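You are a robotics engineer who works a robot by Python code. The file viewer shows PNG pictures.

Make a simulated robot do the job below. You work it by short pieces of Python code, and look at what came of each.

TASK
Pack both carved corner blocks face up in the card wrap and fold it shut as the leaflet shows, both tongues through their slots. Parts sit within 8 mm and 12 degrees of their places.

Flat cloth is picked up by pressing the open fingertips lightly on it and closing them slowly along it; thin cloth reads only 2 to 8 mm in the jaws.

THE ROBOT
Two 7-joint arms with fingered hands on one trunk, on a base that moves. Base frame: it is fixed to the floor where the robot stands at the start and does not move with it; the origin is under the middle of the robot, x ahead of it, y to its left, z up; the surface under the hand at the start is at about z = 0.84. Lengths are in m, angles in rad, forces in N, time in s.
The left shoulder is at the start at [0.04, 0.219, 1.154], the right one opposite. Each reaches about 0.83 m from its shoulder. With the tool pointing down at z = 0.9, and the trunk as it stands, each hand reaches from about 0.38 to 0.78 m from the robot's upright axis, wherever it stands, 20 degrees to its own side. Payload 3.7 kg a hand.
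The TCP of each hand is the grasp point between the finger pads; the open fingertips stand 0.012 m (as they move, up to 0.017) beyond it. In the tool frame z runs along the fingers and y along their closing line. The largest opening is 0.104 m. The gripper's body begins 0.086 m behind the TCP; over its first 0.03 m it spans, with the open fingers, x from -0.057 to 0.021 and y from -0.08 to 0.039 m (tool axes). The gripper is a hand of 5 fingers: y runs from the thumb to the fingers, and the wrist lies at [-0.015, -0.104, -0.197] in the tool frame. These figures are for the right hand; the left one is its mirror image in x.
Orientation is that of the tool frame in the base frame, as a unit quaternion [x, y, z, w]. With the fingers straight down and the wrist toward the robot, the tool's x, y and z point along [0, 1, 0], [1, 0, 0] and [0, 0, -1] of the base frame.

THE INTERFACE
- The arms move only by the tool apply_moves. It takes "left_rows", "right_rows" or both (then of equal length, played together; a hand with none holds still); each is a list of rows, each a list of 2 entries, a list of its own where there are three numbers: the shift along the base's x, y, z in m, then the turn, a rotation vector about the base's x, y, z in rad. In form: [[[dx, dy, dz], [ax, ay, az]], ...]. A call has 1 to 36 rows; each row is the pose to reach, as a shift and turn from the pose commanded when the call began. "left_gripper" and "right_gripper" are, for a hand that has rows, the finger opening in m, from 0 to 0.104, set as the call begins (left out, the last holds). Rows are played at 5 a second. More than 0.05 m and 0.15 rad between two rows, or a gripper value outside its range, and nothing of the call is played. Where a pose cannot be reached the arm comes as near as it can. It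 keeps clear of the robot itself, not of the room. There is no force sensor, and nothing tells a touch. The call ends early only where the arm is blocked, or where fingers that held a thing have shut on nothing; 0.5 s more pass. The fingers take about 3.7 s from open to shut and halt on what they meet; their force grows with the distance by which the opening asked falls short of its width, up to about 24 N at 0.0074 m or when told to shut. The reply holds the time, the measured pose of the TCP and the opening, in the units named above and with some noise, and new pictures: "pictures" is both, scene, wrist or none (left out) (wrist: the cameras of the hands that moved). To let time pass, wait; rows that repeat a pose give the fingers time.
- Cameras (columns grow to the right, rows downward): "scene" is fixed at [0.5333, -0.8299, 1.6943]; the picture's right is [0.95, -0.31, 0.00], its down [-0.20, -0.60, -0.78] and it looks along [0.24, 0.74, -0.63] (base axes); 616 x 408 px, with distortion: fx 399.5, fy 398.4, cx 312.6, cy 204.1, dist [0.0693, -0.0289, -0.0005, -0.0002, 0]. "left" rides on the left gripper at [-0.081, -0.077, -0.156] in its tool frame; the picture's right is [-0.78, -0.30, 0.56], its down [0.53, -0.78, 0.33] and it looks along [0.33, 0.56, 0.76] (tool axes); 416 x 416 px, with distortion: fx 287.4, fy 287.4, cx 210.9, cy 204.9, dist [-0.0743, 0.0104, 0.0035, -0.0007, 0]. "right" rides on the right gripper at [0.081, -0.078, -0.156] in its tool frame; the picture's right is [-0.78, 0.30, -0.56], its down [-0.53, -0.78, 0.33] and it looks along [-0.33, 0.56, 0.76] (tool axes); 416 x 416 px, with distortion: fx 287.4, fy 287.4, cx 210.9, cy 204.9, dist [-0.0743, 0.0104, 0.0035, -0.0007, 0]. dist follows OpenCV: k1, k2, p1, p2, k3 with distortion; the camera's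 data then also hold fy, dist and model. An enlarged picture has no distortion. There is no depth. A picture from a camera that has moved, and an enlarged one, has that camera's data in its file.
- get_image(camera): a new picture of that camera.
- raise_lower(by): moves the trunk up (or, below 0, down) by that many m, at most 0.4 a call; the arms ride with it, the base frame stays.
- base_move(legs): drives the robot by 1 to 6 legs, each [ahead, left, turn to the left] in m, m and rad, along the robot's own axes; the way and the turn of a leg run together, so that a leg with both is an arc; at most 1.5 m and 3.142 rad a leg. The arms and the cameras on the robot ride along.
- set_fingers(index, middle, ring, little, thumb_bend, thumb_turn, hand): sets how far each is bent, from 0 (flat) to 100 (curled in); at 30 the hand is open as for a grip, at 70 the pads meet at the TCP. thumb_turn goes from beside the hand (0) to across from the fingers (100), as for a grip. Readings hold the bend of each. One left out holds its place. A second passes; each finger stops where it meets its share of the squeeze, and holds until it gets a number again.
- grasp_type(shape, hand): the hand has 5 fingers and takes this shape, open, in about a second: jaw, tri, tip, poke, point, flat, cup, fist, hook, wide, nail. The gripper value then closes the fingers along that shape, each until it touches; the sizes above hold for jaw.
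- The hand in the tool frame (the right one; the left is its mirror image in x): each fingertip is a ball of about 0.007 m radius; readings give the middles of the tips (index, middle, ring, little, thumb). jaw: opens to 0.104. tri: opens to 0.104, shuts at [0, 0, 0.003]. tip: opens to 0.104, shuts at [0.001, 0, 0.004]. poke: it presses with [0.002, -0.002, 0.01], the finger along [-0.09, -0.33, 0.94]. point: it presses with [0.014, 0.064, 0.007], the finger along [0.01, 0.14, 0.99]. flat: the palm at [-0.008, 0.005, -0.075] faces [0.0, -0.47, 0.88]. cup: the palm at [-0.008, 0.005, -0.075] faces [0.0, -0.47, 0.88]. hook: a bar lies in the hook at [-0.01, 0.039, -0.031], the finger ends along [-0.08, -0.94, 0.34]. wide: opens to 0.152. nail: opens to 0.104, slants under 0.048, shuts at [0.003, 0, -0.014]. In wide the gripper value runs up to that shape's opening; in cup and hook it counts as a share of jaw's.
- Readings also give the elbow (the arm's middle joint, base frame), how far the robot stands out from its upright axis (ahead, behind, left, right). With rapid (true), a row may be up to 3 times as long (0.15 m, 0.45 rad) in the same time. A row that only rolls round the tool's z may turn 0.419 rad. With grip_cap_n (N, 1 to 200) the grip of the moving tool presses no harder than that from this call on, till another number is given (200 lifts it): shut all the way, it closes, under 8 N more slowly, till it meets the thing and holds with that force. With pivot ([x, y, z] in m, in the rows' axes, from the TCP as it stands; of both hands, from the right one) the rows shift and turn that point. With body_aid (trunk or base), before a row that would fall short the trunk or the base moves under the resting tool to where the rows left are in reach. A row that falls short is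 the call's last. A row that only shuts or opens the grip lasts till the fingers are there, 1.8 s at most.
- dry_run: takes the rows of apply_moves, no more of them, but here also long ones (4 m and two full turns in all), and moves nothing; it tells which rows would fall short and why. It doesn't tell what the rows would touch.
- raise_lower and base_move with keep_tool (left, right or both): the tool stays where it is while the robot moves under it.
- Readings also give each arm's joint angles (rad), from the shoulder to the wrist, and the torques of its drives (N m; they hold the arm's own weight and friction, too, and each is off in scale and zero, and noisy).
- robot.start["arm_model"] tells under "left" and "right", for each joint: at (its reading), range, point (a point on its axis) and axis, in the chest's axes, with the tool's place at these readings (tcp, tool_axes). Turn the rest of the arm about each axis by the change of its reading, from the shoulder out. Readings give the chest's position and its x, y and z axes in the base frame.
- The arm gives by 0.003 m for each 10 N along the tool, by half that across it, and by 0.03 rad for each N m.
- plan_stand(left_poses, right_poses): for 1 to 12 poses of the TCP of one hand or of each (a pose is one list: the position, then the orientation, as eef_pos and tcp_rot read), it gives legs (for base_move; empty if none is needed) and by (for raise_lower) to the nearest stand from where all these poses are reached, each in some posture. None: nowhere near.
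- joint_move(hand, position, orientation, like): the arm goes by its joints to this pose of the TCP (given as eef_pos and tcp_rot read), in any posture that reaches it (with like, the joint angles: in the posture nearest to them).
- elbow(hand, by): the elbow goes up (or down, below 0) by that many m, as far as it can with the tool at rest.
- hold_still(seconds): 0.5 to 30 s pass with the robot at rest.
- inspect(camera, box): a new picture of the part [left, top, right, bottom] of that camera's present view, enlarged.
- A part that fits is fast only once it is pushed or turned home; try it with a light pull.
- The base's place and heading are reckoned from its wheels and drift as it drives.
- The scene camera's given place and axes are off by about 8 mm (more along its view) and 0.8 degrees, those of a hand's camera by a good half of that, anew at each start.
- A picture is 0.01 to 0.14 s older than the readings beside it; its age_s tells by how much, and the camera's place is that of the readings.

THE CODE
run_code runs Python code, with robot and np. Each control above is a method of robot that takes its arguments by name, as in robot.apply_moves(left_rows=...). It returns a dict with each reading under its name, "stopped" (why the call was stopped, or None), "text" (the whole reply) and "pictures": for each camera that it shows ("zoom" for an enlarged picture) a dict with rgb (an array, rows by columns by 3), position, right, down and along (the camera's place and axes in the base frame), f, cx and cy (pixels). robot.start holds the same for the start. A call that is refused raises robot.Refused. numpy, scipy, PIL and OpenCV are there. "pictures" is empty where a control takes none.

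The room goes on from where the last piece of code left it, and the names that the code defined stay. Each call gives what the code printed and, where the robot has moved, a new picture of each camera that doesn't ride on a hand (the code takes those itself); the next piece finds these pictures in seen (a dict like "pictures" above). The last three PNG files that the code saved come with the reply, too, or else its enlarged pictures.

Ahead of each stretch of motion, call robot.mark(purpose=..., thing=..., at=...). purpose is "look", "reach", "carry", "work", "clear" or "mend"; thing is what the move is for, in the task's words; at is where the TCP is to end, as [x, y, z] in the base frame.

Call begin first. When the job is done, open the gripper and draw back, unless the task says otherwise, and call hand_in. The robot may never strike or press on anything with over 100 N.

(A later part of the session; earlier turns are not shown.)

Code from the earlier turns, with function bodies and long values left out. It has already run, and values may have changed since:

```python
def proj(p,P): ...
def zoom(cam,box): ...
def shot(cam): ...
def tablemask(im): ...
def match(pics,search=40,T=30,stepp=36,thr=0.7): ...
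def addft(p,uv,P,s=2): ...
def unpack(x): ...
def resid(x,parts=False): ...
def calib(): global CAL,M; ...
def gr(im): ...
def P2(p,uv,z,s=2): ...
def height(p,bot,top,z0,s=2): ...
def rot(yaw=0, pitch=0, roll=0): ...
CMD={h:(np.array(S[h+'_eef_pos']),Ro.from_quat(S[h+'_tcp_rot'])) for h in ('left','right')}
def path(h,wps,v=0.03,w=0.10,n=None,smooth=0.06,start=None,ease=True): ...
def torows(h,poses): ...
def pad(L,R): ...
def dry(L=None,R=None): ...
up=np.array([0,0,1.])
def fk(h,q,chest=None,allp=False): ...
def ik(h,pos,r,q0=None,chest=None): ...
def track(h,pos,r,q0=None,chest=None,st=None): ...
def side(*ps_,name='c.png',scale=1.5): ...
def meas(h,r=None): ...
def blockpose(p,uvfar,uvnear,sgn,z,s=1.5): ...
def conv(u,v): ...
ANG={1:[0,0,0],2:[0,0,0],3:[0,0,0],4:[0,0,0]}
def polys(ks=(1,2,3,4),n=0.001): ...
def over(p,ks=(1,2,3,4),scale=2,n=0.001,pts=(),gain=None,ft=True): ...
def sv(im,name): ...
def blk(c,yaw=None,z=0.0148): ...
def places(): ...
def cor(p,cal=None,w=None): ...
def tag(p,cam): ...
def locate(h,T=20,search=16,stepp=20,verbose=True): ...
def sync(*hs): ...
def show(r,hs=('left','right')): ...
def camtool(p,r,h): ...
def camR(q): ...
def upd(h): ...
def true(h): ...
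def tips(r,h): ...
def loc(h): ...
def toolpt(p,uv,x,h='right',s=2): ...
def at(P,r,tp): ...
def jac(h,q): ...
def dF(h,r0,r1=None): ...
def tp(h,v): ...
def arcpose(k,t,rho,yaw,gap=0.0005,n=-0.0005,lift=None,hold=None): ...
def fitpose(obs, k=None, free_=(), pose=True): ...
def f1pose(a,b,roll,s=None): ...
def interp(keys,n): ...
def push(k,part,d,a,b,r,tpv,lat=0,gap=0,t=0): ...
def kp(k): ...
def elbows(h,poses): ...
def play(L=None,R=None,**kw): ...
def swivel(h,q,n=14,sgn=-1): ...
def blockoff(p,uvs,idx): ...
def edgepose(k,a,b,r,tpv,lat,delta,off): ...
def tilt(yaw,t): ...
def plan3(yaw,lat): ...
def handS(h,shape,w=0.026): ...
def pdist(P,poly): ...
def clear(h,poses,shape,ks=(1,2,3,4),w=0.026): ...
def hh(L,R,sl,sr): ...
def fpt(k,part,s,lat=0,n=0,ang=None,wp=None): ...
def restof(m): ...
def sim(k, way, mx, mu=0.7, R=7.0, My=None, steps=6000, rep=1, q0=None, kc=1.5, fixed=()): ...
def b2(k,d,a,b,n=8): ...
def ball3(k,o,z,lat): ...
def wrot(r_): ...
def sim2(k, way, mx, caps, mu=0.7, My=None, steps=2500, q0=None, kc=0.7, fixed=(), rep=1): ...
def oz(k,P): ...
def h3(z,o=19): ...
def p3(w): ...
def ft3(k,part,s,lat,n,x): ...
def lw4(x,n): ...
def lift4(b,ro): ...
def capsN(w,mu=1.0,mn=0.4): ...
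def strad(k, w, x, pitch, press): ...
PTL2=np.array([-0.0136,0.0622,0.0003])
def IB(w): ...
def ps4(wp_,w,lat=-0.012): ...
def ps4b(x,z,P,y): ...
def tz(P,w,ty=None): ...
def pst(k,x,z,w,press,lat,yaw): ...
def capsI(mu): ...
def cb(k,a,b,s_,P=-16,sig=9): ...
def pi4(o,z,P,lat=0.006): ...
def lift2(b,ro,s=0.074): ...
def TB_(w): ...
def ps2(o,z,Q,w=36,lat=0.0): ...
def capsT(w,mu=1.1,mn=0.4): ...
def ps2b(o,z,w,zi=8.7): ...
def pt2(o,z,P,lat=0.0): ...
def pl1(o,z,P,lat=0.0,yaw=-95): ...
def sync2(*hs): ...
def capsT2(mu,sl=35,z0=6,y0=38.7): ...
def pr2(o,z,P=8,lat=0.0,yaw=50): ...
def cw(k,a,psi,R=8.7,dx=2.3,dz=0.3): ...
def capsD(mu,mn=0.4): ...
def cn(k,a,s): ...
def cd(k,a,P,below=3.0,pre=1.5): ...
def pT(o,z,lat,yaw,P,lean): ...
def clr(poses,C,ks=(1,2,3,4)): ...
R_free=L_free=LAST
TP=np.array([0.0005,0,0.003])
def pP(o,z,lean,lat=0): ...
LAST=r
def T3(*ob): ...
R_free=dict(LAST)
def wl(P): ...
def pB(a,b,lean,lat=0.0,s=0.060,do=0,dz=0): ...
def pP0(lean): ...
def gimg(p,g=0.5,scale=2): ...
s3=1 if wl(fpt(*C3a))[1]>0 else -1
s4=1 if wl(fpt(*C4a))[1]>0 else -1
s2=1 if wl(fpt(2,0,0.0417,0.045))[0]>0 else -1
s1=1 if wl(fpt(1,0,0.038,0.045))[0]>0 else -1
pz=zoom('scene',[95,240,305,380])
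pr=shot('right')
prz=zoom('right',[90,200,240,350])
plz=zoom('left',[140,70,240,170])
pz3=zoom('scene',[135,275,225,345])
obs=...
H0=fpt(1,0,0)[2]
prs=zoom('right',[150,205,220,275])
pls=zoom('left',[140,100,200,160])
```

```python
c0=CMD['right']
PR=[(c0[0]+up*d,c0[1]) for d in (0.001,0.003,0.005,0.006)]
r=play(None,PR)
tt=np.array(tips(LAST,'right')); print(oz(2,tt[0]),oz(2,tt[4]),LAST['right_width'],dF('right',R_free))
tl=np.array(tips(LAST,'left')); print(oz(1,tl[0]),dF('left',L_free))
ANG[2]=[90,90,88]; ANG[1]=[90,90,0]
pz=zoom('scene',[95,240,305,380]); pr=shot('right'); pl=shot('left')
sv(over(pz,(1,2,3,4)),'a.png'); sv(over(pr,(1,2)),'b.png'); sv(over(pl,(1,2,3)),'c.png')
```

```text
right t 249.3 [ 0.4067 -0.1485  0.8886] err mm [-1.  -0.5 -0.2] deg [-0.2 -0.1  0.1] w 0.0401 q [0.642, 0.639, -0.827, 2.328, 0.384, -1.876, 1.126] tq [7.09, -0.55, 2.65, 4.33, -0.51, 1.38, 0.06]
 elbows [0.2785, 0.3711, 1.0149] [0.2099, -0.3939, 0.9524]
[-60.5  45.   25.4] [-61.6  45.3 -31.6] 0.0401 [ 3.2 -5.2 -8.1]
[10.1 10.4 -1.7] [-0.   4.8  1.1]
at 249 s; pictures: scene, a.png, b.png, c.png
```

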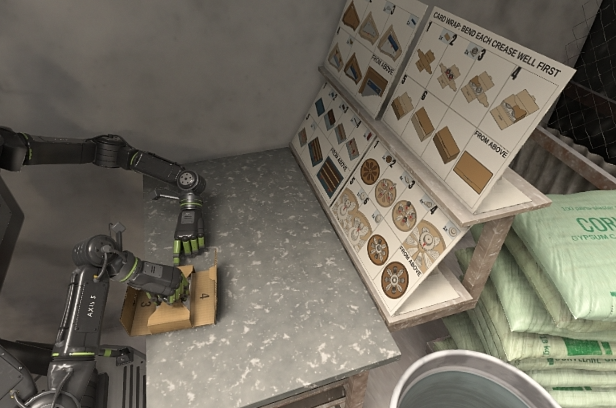

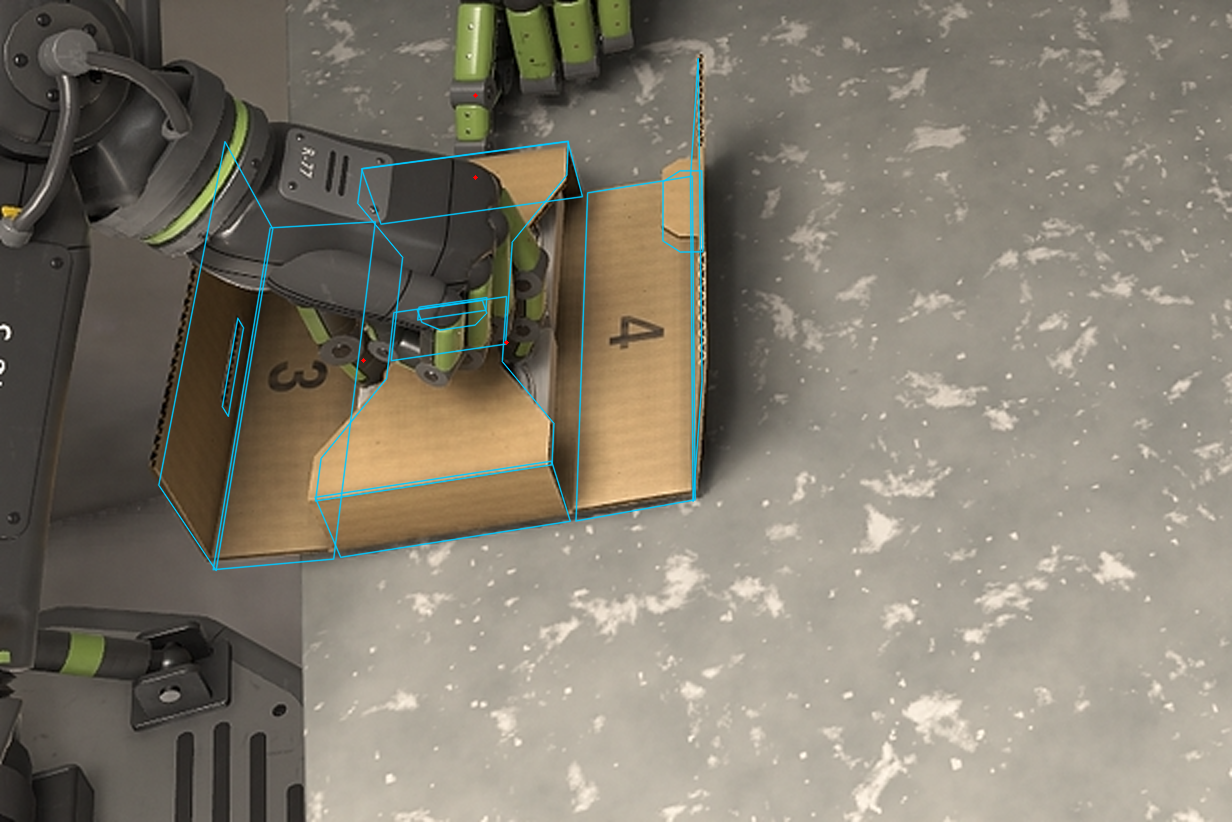

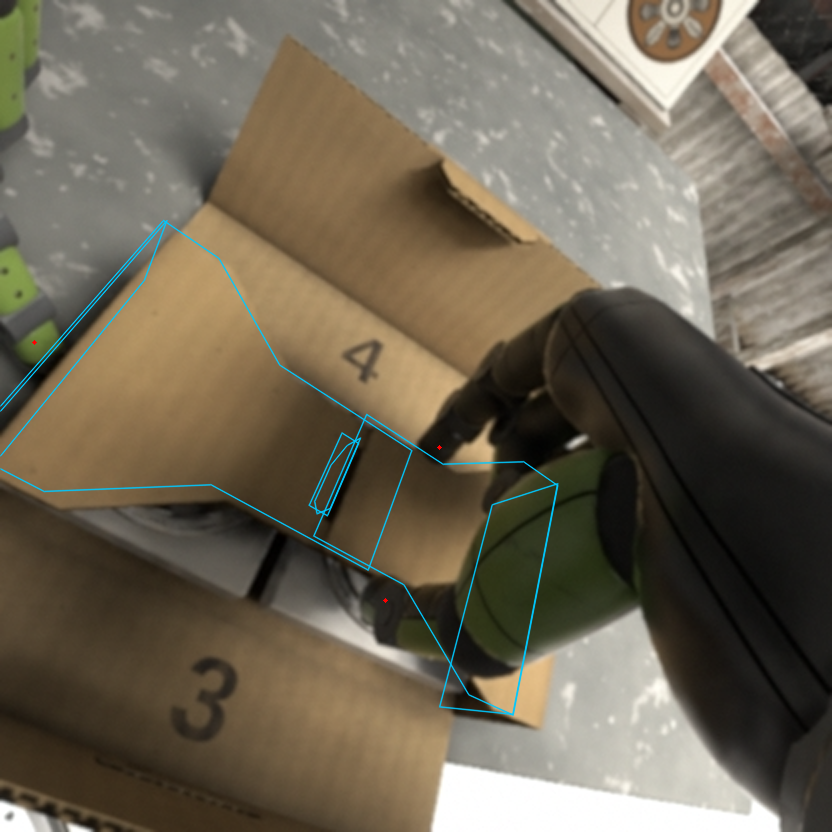

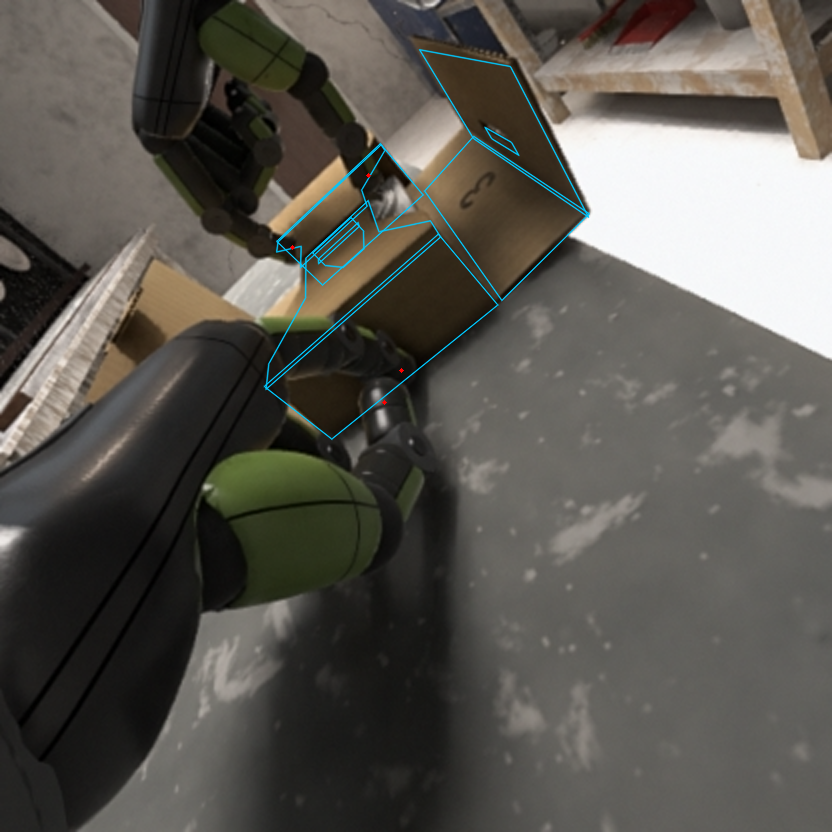

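```python
c0=CMD['right']; eyb=ball3(2,1,0,0)-ball3(2,0,0,0)
PR=[(c0[0]+eyb*d+up*z,c0[1]) for d,z in ((1.5,-0.0003),(4,-0.001),(6.5,-0.0015),(7.5,-0.0015))]
r=play(None,PR)
tt=np.array(tips(LAST,'right')); print(oz(2,tt[0]),oz(2,tt[4]),LAST['right_width'],dF('right',R_free))
tl=np.array(tips(LAST,'left')); print(oz(1,tl[0]),dF('left',L_free))
ANG[2]=[81.3,100,88]; ANG[1]=[100,81,0]
pz=zoom('scene',[95,240,305,380]); pr=shot('right'); pl=shot('left')
prs=zoom('right',[150,205,220,275])
sv(over(pz,(1,2,3,4)),'a.png'); gimg(prs,0.45).save('b.png'); sv(over(pl,(1,2,3)),'c.png')
```

```text
right t 250.5 [ 0.4034 -0.1545  0.8871] err mm [-3.4  0.9 -0.2] deg [ 0.1 -0.1  0.2] w 0.0403 q [0.628, 0.663, -0.813, 2.34, 0.393, -1.857, 1.122] tq [6.69, 0.98, 2.83, 4.05, -0.77, 1.02, 0.03]
 elbows [0.2777, 0.3739, 1.0135] [0.2029, -0.4005, 0.9509]
[-56.4  43.5  22.9] [-54.9  44.8 -34.2] 0.0403 [ 2.6 -2.9 -7.3]
[ 6.1 11.  -0.2] [ 0.9  2.  -0.5]
at 250 s; pictures: scene, a.png, b.png, c.png
```

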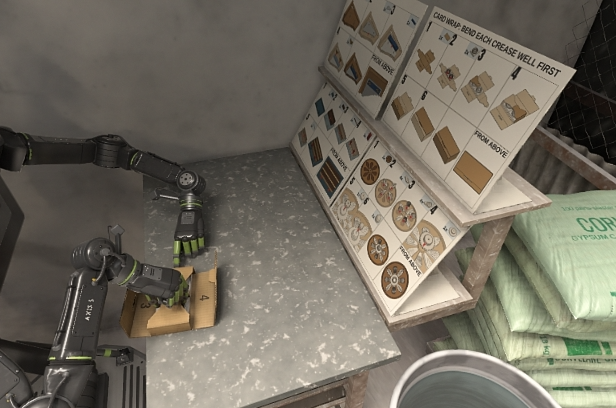

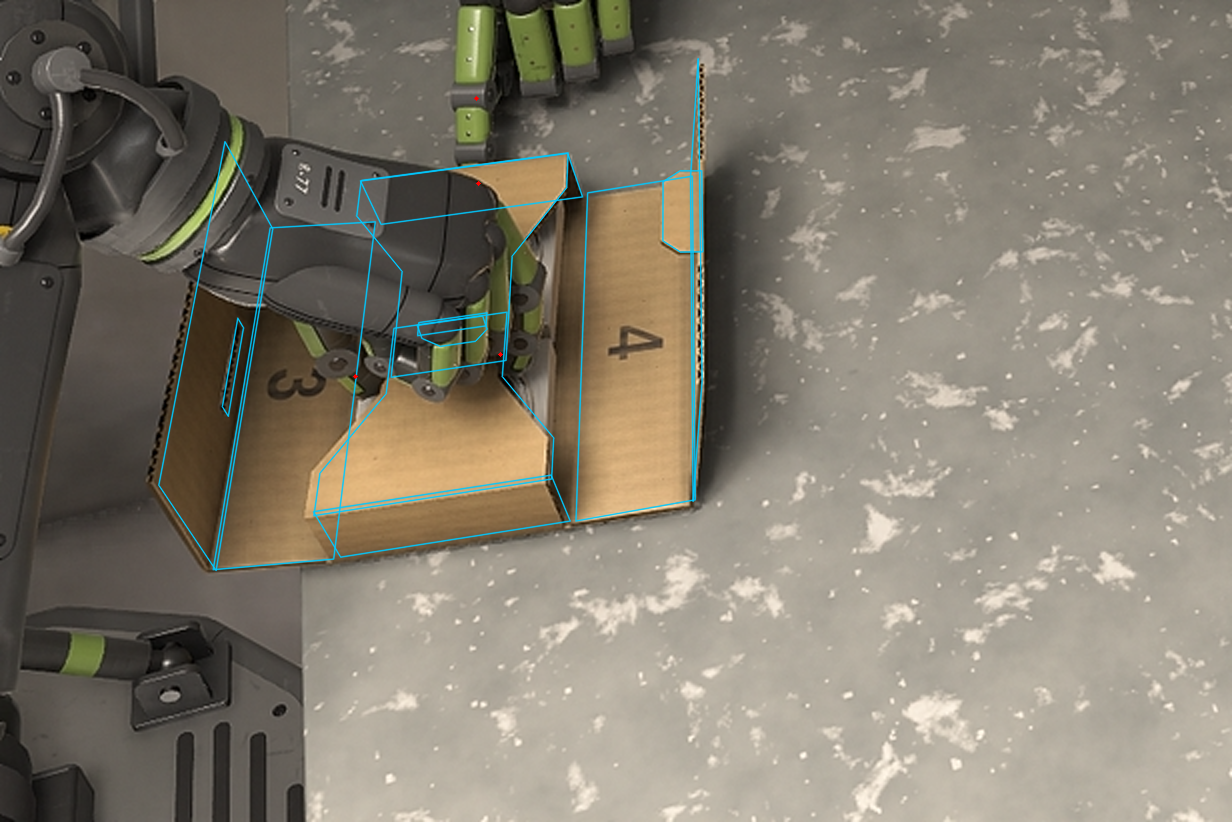

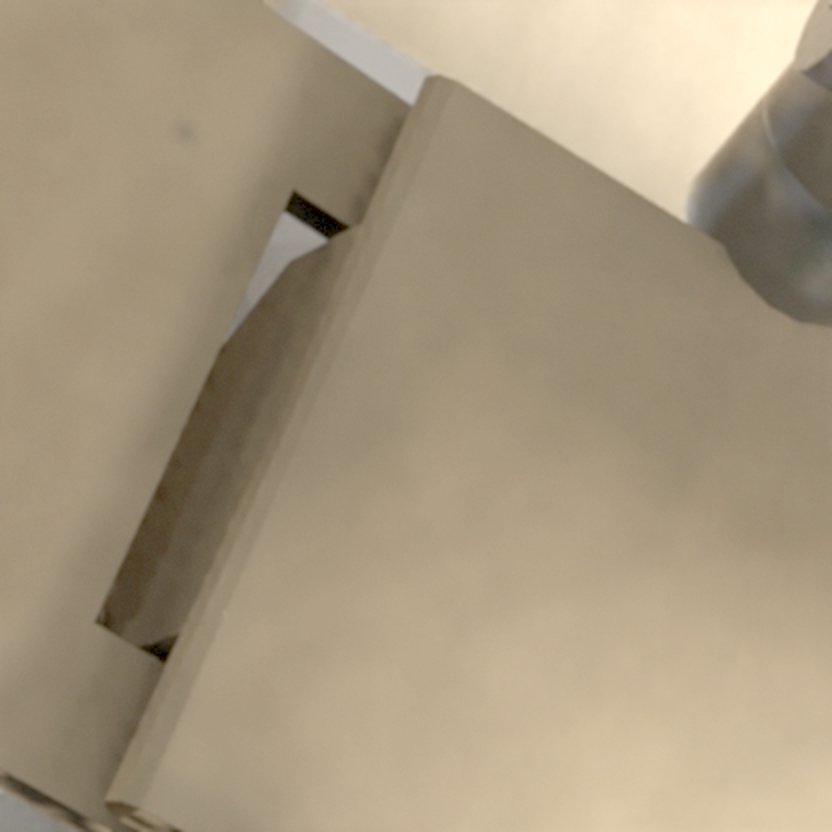

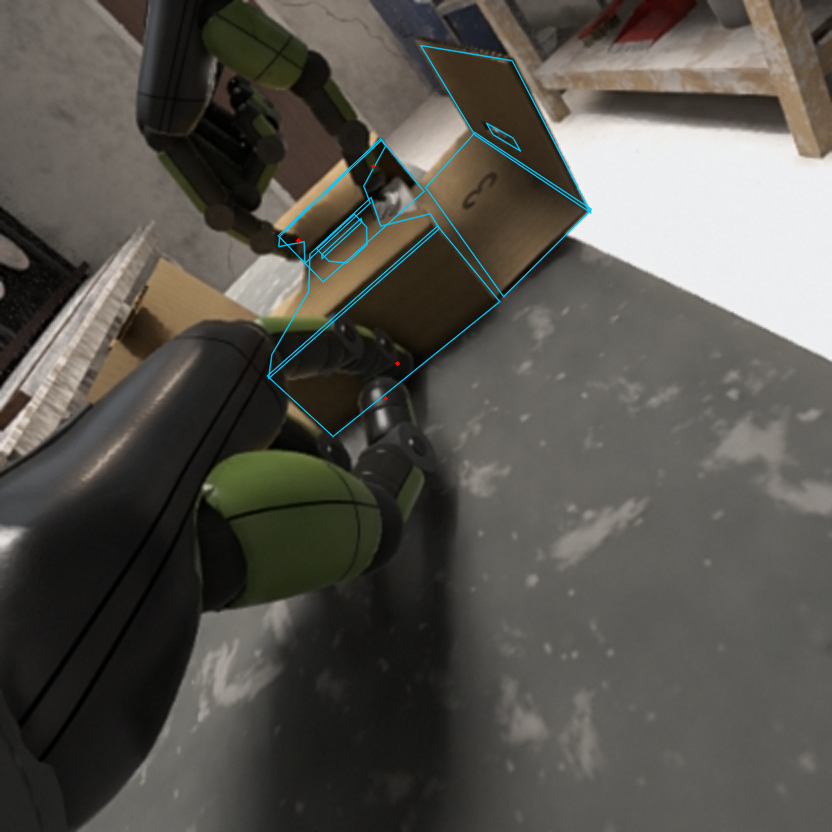

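```python
c0=CMD['right']
PR=[(c0[0]+eyb*d+up*z,c0[1]) for d,z in ((0.3,-0.0015),(0.5,-0.003))]
robot.mark(purpose='clear',thing='flap 2 of the card wrap',at=[float(v) for v in PR[-1][0]])
r=play(None,PR)
r=play(None,[CMD['right']]*2,rg=0.054)
pz=zoom('scene',[95,240,305,380]); pr=shot('right'); pl=shot('left')
prs=zoom('right',[130,195,230,295]); pls=zoom('left',[130,70,230,170])
sv(over(pz,(1,2,3,4)),'a.png'); gimg(prs,0.45).save('b.png'); gimg(pls,0.45).save('c.png')
```

```text
right t 251.1 [ 0.4053 -0.1543  0.8847] err mm [-1.4  1.6  0.4] deg [ 0.1 -0.2  0.2] w 0.0403 q [0.621, 0.665, -0.815, 2.337, 0.387, -1.847, 1.122] tq [6.16, 1.35, 2.61, 3.52, -0.77, 1.06, -0.02]
 elbows [0.2777, 0.3739, 1.0135] [0.2023, -0.4032, 0.9542]
right t 252.6 [ 0.4051 -0.1546  0.8846] err mm [-1.6  1.3  0.3] deg [ 0.1 -0.1  0.2] w 0.0552 q [0.621, 0.667, -0.815, 2.337, 0.387, -1.847, 1.122] tq [6.33, 1.95, 2.65, 3.51, -0.72, 0.45, -0.05]
 elbows [0.2777, 0.3739, 1.0135] [0.2023, -0.4032, 0.9542]
at 253 s; pictures: scene, a.png, b.png, c.png
```

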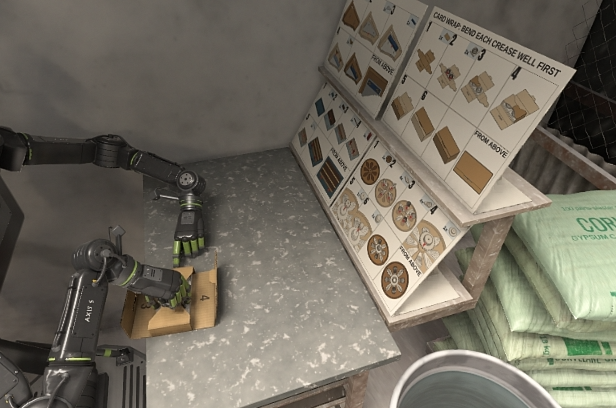

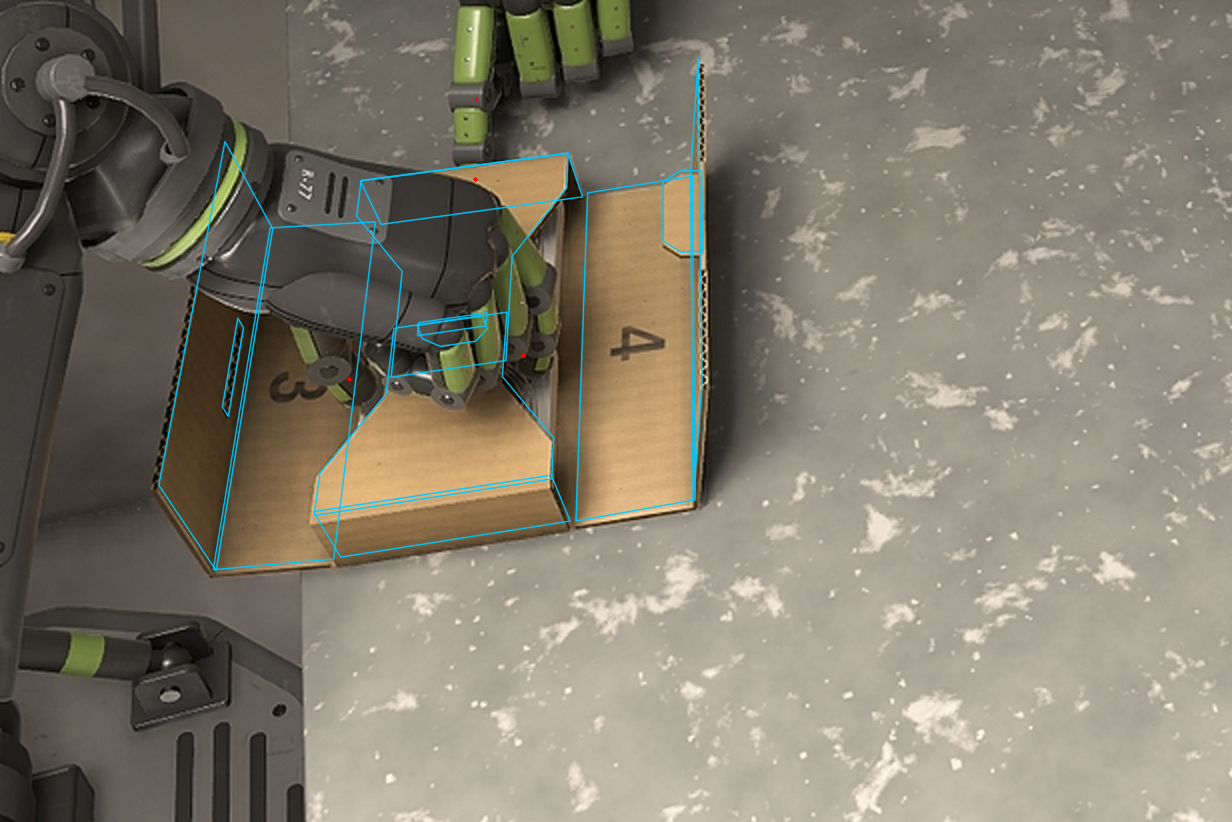

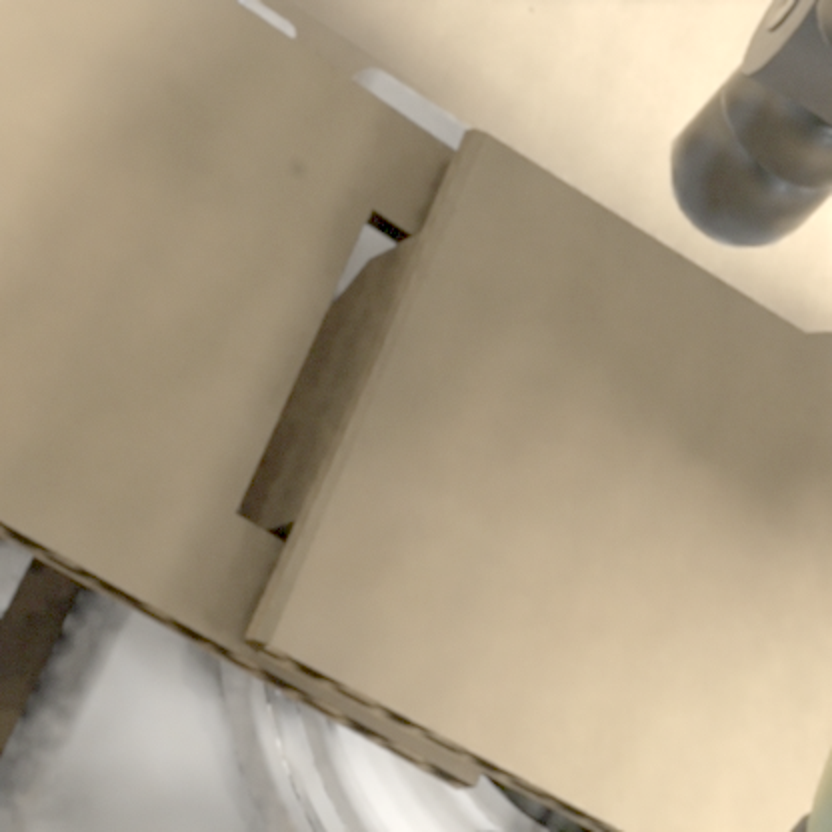

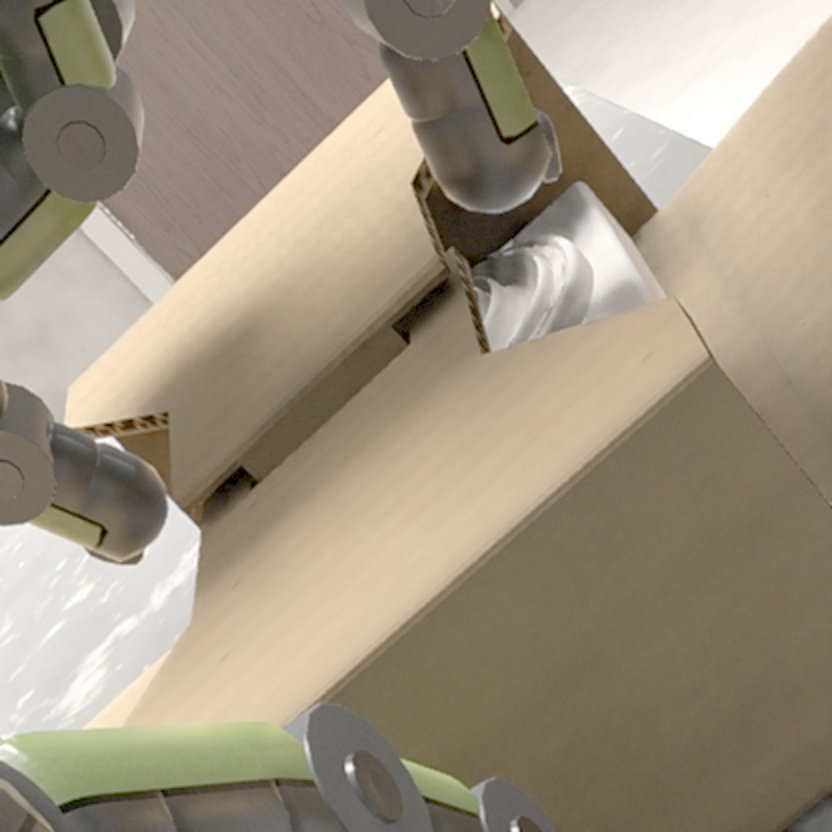

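```python
pz3=zoom('scene',[125,275,225,350])
gimg(pz3,0.8).save('a.png'); gimg(pr,0.7).save('b.png'); gimg(pl,0.7).save('c.png')
print('slot',wl(T3((prs,236,513),(pls,411,343))),wl(T3((prs,373,210),(pls,256,486))),'tip1',wl(T3((prs,479,776),(pls,451,246))),'neck2',wl(T3((prs,806,333),(pls,169,412))))
```

```text
slot [-14.4  -3.5  35.4] [12.8 -3.6 35.5] tip1 [-23.  -29.7  34.5] neck2 [ 22.5 -41.8  40.9]
at 253 s; pictures: a.png, b.png, c.png
```

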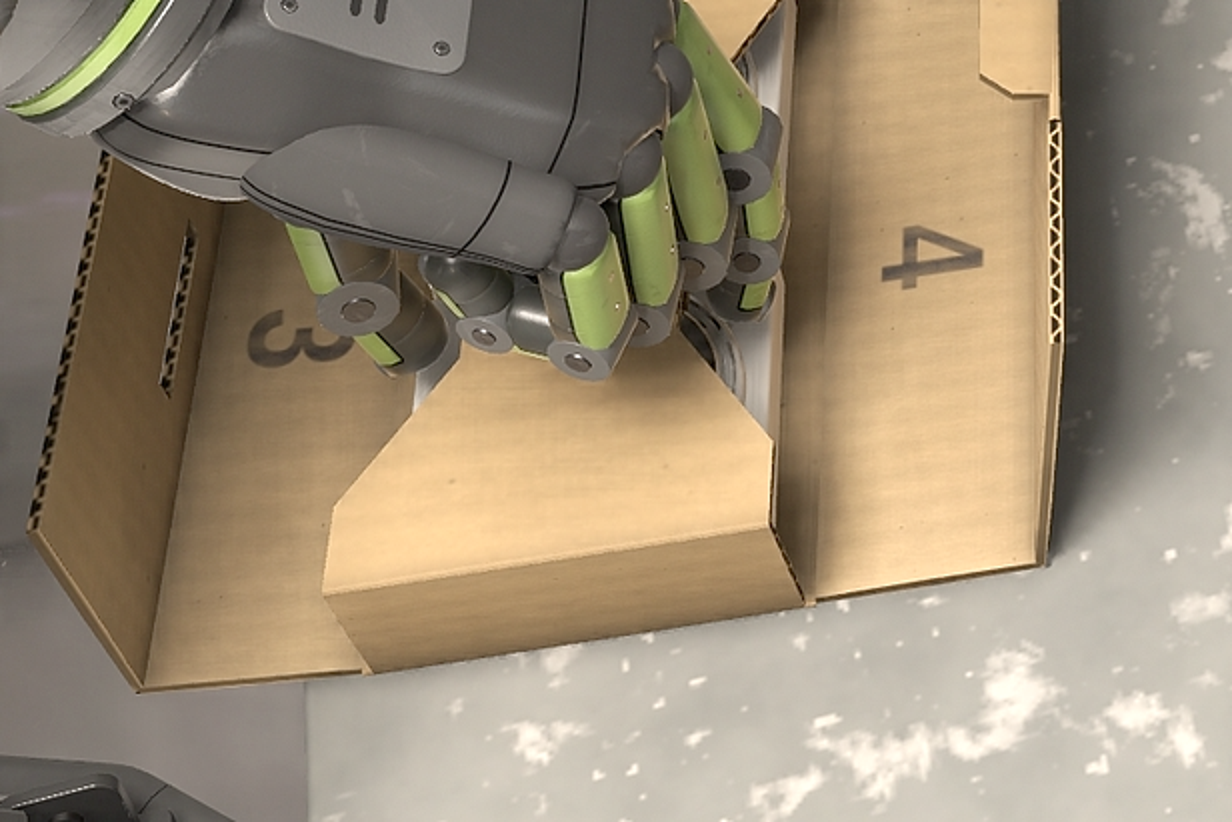

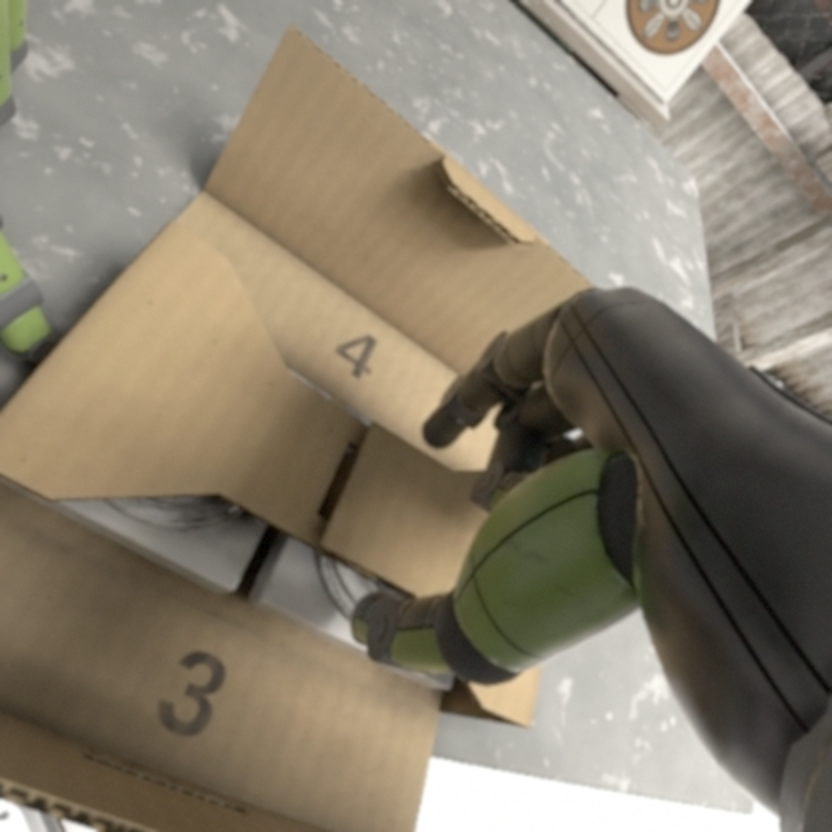

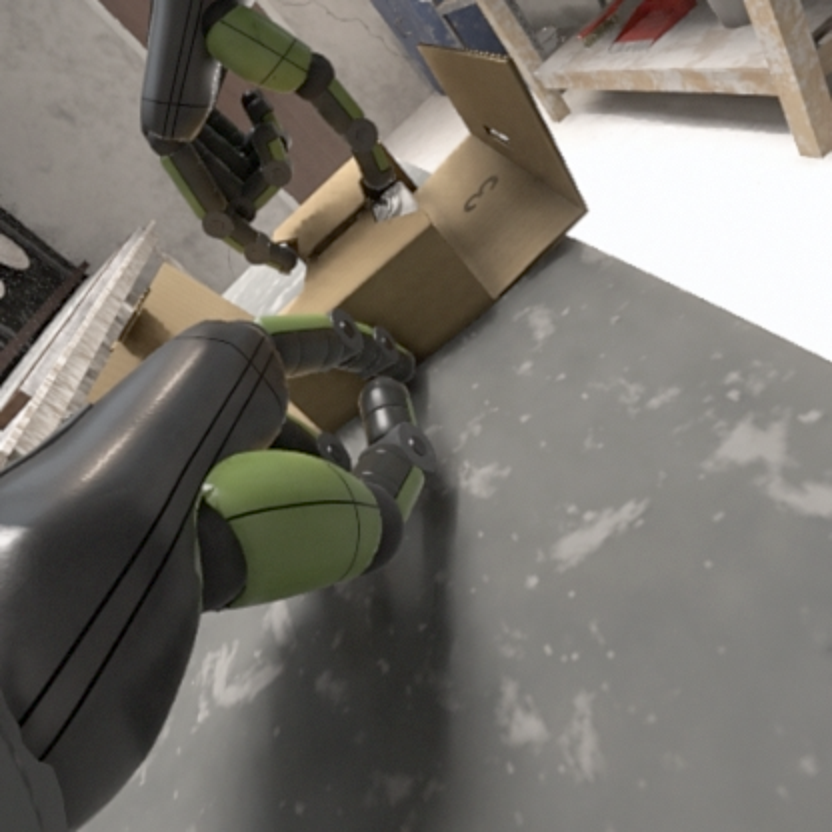

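```python
obs=[(pz3,(141,691),(3,0,0.045,-s3*0.0885,0)),(pz3,(33,531),(3,1,0.06,-s3*0.0885,0)),(pz3,(1057,342),(4,1,0.0785,-s4*0.0885,0)),(pz3,(1042,565),(4,0,0.048,-s4*0.0885,0)),
(pz3,(803,606),(2,0,0,s2*0.045,-0.001)),(pz3,(372,675),(2,0,0,-s2*0.045,-0.001)),(pz3,(769,526),(2,0,0.0424,s2*0.045,-0.0007)),(pz3,(323,596),(2,0,0.0424,-s2*0.045,-0.0007)),
(pr,(292,27),(4,1,0.0785,s4*0.0885,0.001)),(pr,(204,190),(4,0,0.047,s4*0.0885,0.001)),(pr,(531,725),(2,0,0.0424,-s2*0.045,-0.0007)),
(pl,(418,45),(3,1,0.06,-s3*0.0885,0.001)),(pl,(587,210),(3,0,0.045,s3*0.0885,0)),
(prs,(806,333),(2,1,0.0547,s2*0.023,-0.001)),(pls,(169,412),(2,1,0.0547,s2*0.023,-0.001))]
fitpose(obs,2,(0,1))
fitpose([(pz,(569,153),(1,0,0.0387,s1*0.045,-0.0007)),(prs,(236,513),(1,1,0.0842,-s1*0.0139,-0.001)),(prs,(373,210),(1,1,0.0842,s1*0.0139,-0.001)),(pls,(411,343),(1,1,0.0842,-s1*0.0139,-0.001)),(pls,(256,486),(1,1,0.0842,s1*0.0139,-0.001)),(pls,(710,356),(1,0,0.0387,-s1*0.045,-0.0007))],1,(0,1),pose=False)
print('root',wl(fpt(2,1,0.0887)),'tongue tip',wl(fpt(2,2,0.016)),'slot',wl(fpt(1,1,0.0842)),wl(fpt(1,1,0.091)),'tip1',wl(fpt(1,1,0.1105)))
for z in (16,18,):
    print(z,wl(P2(pr,(236,590),H0+z/1000)),wl(P2(pr,(249,601),H0+z/1000)),wl(P2(pr,(450,689),H0+z/1000)),wl(P2(pls,(580,182),H0+z/1000)))
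print(wl(T3((pr,450,689),(pls,580,182))))
print(blk)
```

```text
WP [ 0.4111 -0.125  -7.2362] ang [ 80.5 101.5  88. ] res [-0.4  0.3 -0.2  0.5 -0.4 -0.8 -0.8 -0.9  0.3  0.2  0.8 -0.1 -0.2 -0.9  0.2 -1.2  1.3 -2.2  1.6 -0.5  1.9 -0.3  1.  -0.5  1.3 -0.7  1.9 -0.9  2.1 -0.3]
WP [ 0.4111 -0.125  -7.2362] ang [98.6 83.9  0. ] res [-1.3 -0.5  1.3 -1.4  1.2 -1.5  1.5 -0.3  0.9  0.4  1.4 -0.4]
root [-0.  -6.7 38.1] tongue tip [-0.  -6.7 22.1] slot [-0.  -1.3 34. ] [ 0.  -8.1 33.7] tip1 [  0.  -27.6  32.9]
16 [-41.7   7.   16. ] [-42.9   1.9  16. ] [-41.  -77.3  16. ] [-37.3 -79.   16. ]
18 [-42.1   7.5  18. ] [-43.3   2.4  18. ] [-41.4 -75.9  18. ] [-37.6 -71.3  18. ]
[-39.1 -77.6  16. ]
<function blk at 0x7fdfba191120>
at 253 s; pictures: none, as the robot has not moved
```

```python
sync2('right')
print(oz(2,CMD['right'][0]+CMD['right'][1].apply(TP)), oz(1,CMD['left'][0]+CMD['left'][1].apply(PTL2)))
W=[pP(-54,60,1,1),pP(5,64,7,1),pP(22,53,10,1),pP(21,38,10,1)]
PR=path('right',W,v=0.02)
robot.mark(purpose='mend',thing='wall 2 of the card wrap (push it upright)',at=[float(v) for v in pP(1,38,10,1)[0]])
PR=PR+[pP(o,37.5,10,1) for o in (18,14,10,6,3,1)]
r=play(None,PR)
tt=np.array(tips(LAST,'right')); print(oz(2,tt[0]),oz(2,tt[4]),LAST['right_width'],dF('right',R_free))
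tl=np.array(tips(LAST,'left')); print(oz(1,tl[0]),dF('left',L_free),LAST['left_bend'])
pz=zoom('scene',[95,240,305,380]); pr=shot('right'); pl=shot('left')
sv(over(pz,(1,2,3,4)),'a.png'); sv(over(pr,(1,2,3,4)),'b.png'); sv(over(pl,(1,2,3)),'c.png')
```

```text
[-58.9  42.   -2.2] [ 9.5  9.5 -0.2]
right t 255.9 [ 0.3996 -0.2202  0.8797] err mm [-1.1 -5.3 -0.3] deg [-0.6  0.1 -0.4] w 0.0544 q [0.361, 0.977, -0.525, 2.368, 0.597, -1.459, 1.114] tq [5.0, 1.81, 2.14, 5.27, 0.44, 2.6, 0.11]
 elbows [0.2777, 0.3739, 1.0135] [0.1208, -0.478, 0.985]
[ 7.8 35.9 34.6] [  8.   37.3 -34.3] 0.0544 [ -1.4 -10.   -1. ]
[14.6 11.  -0.4] [-0.   5.7  3.4] [31.0, 100.0, 100.0, 100.0, 99.0, 87.0]
at 256 s; pictures: scene, a.png, b.png, c.png
```

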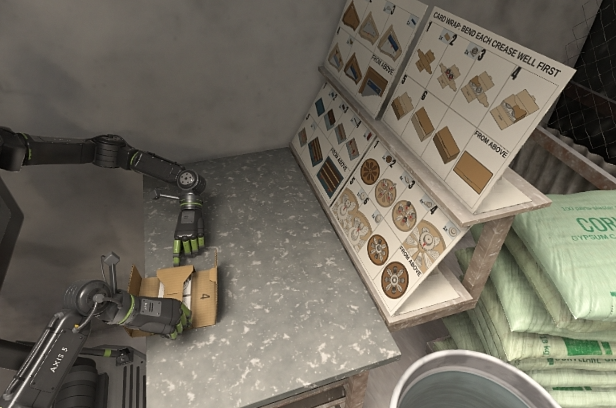

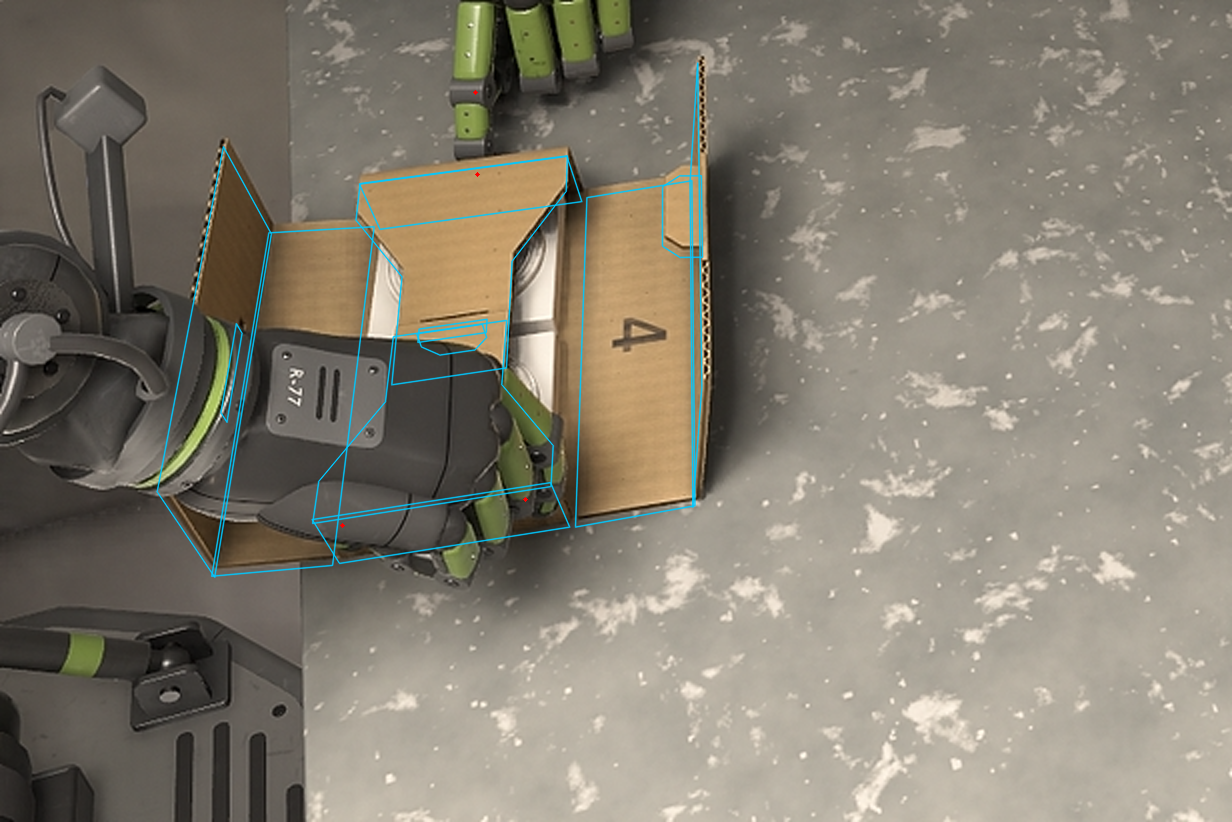

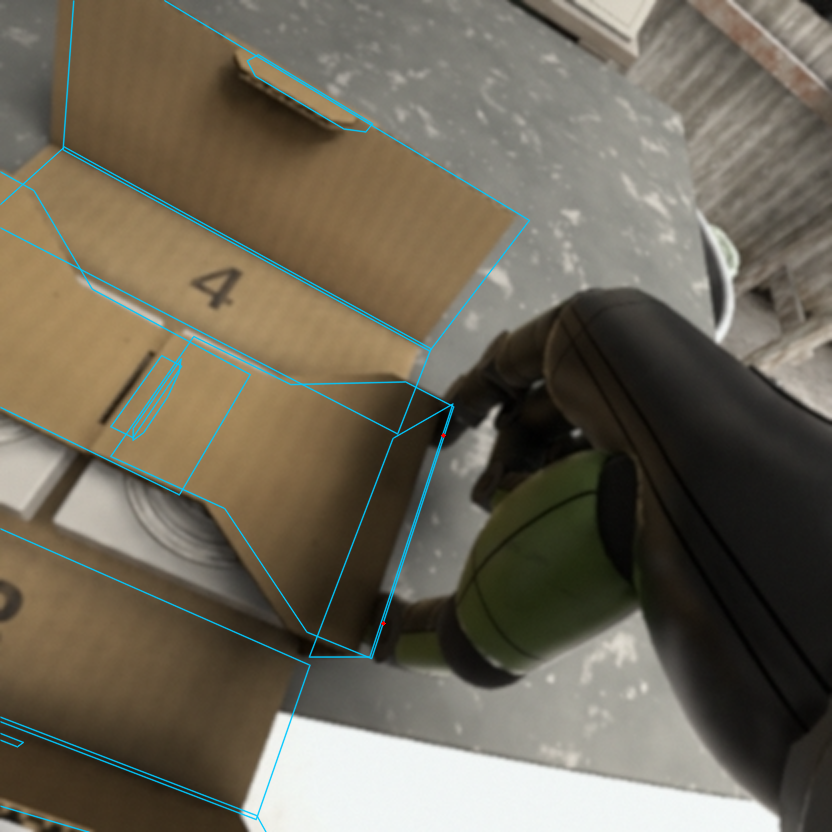

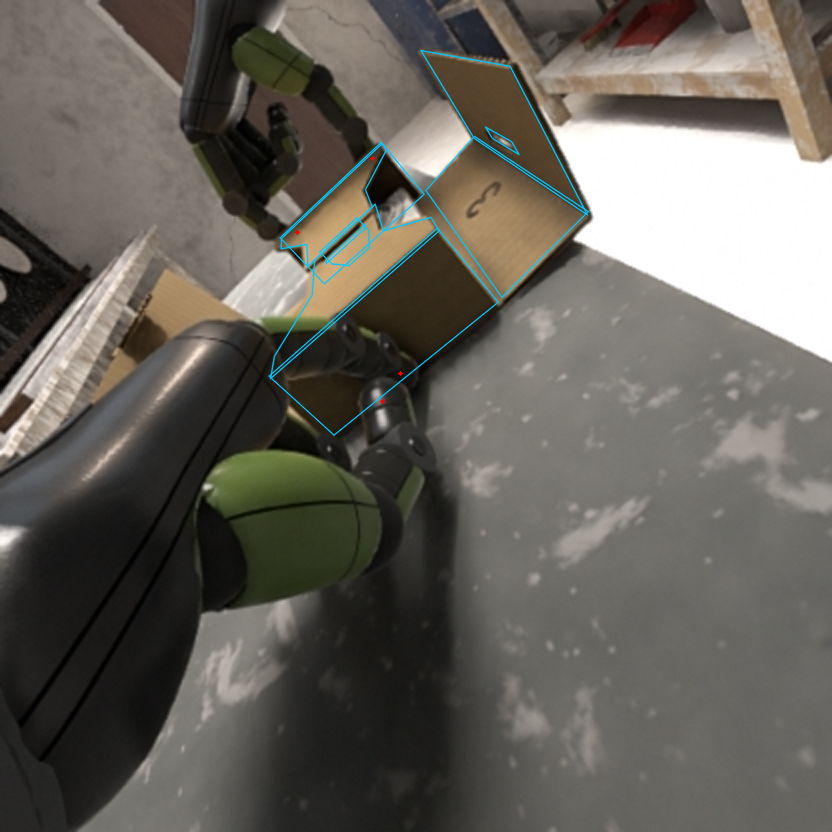

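```python
prs=zoom('right',[20,150,160,290]); pz3=zoom('scene',[125,240,225,320])
gimg(prs,0.6).save('a.png'); gimg(pz3,0.8).save('b.png'); gimg(pr,0.6).save('c.png')
```

```text
at 256 s; pictures: a.png, b.png, c.png
```

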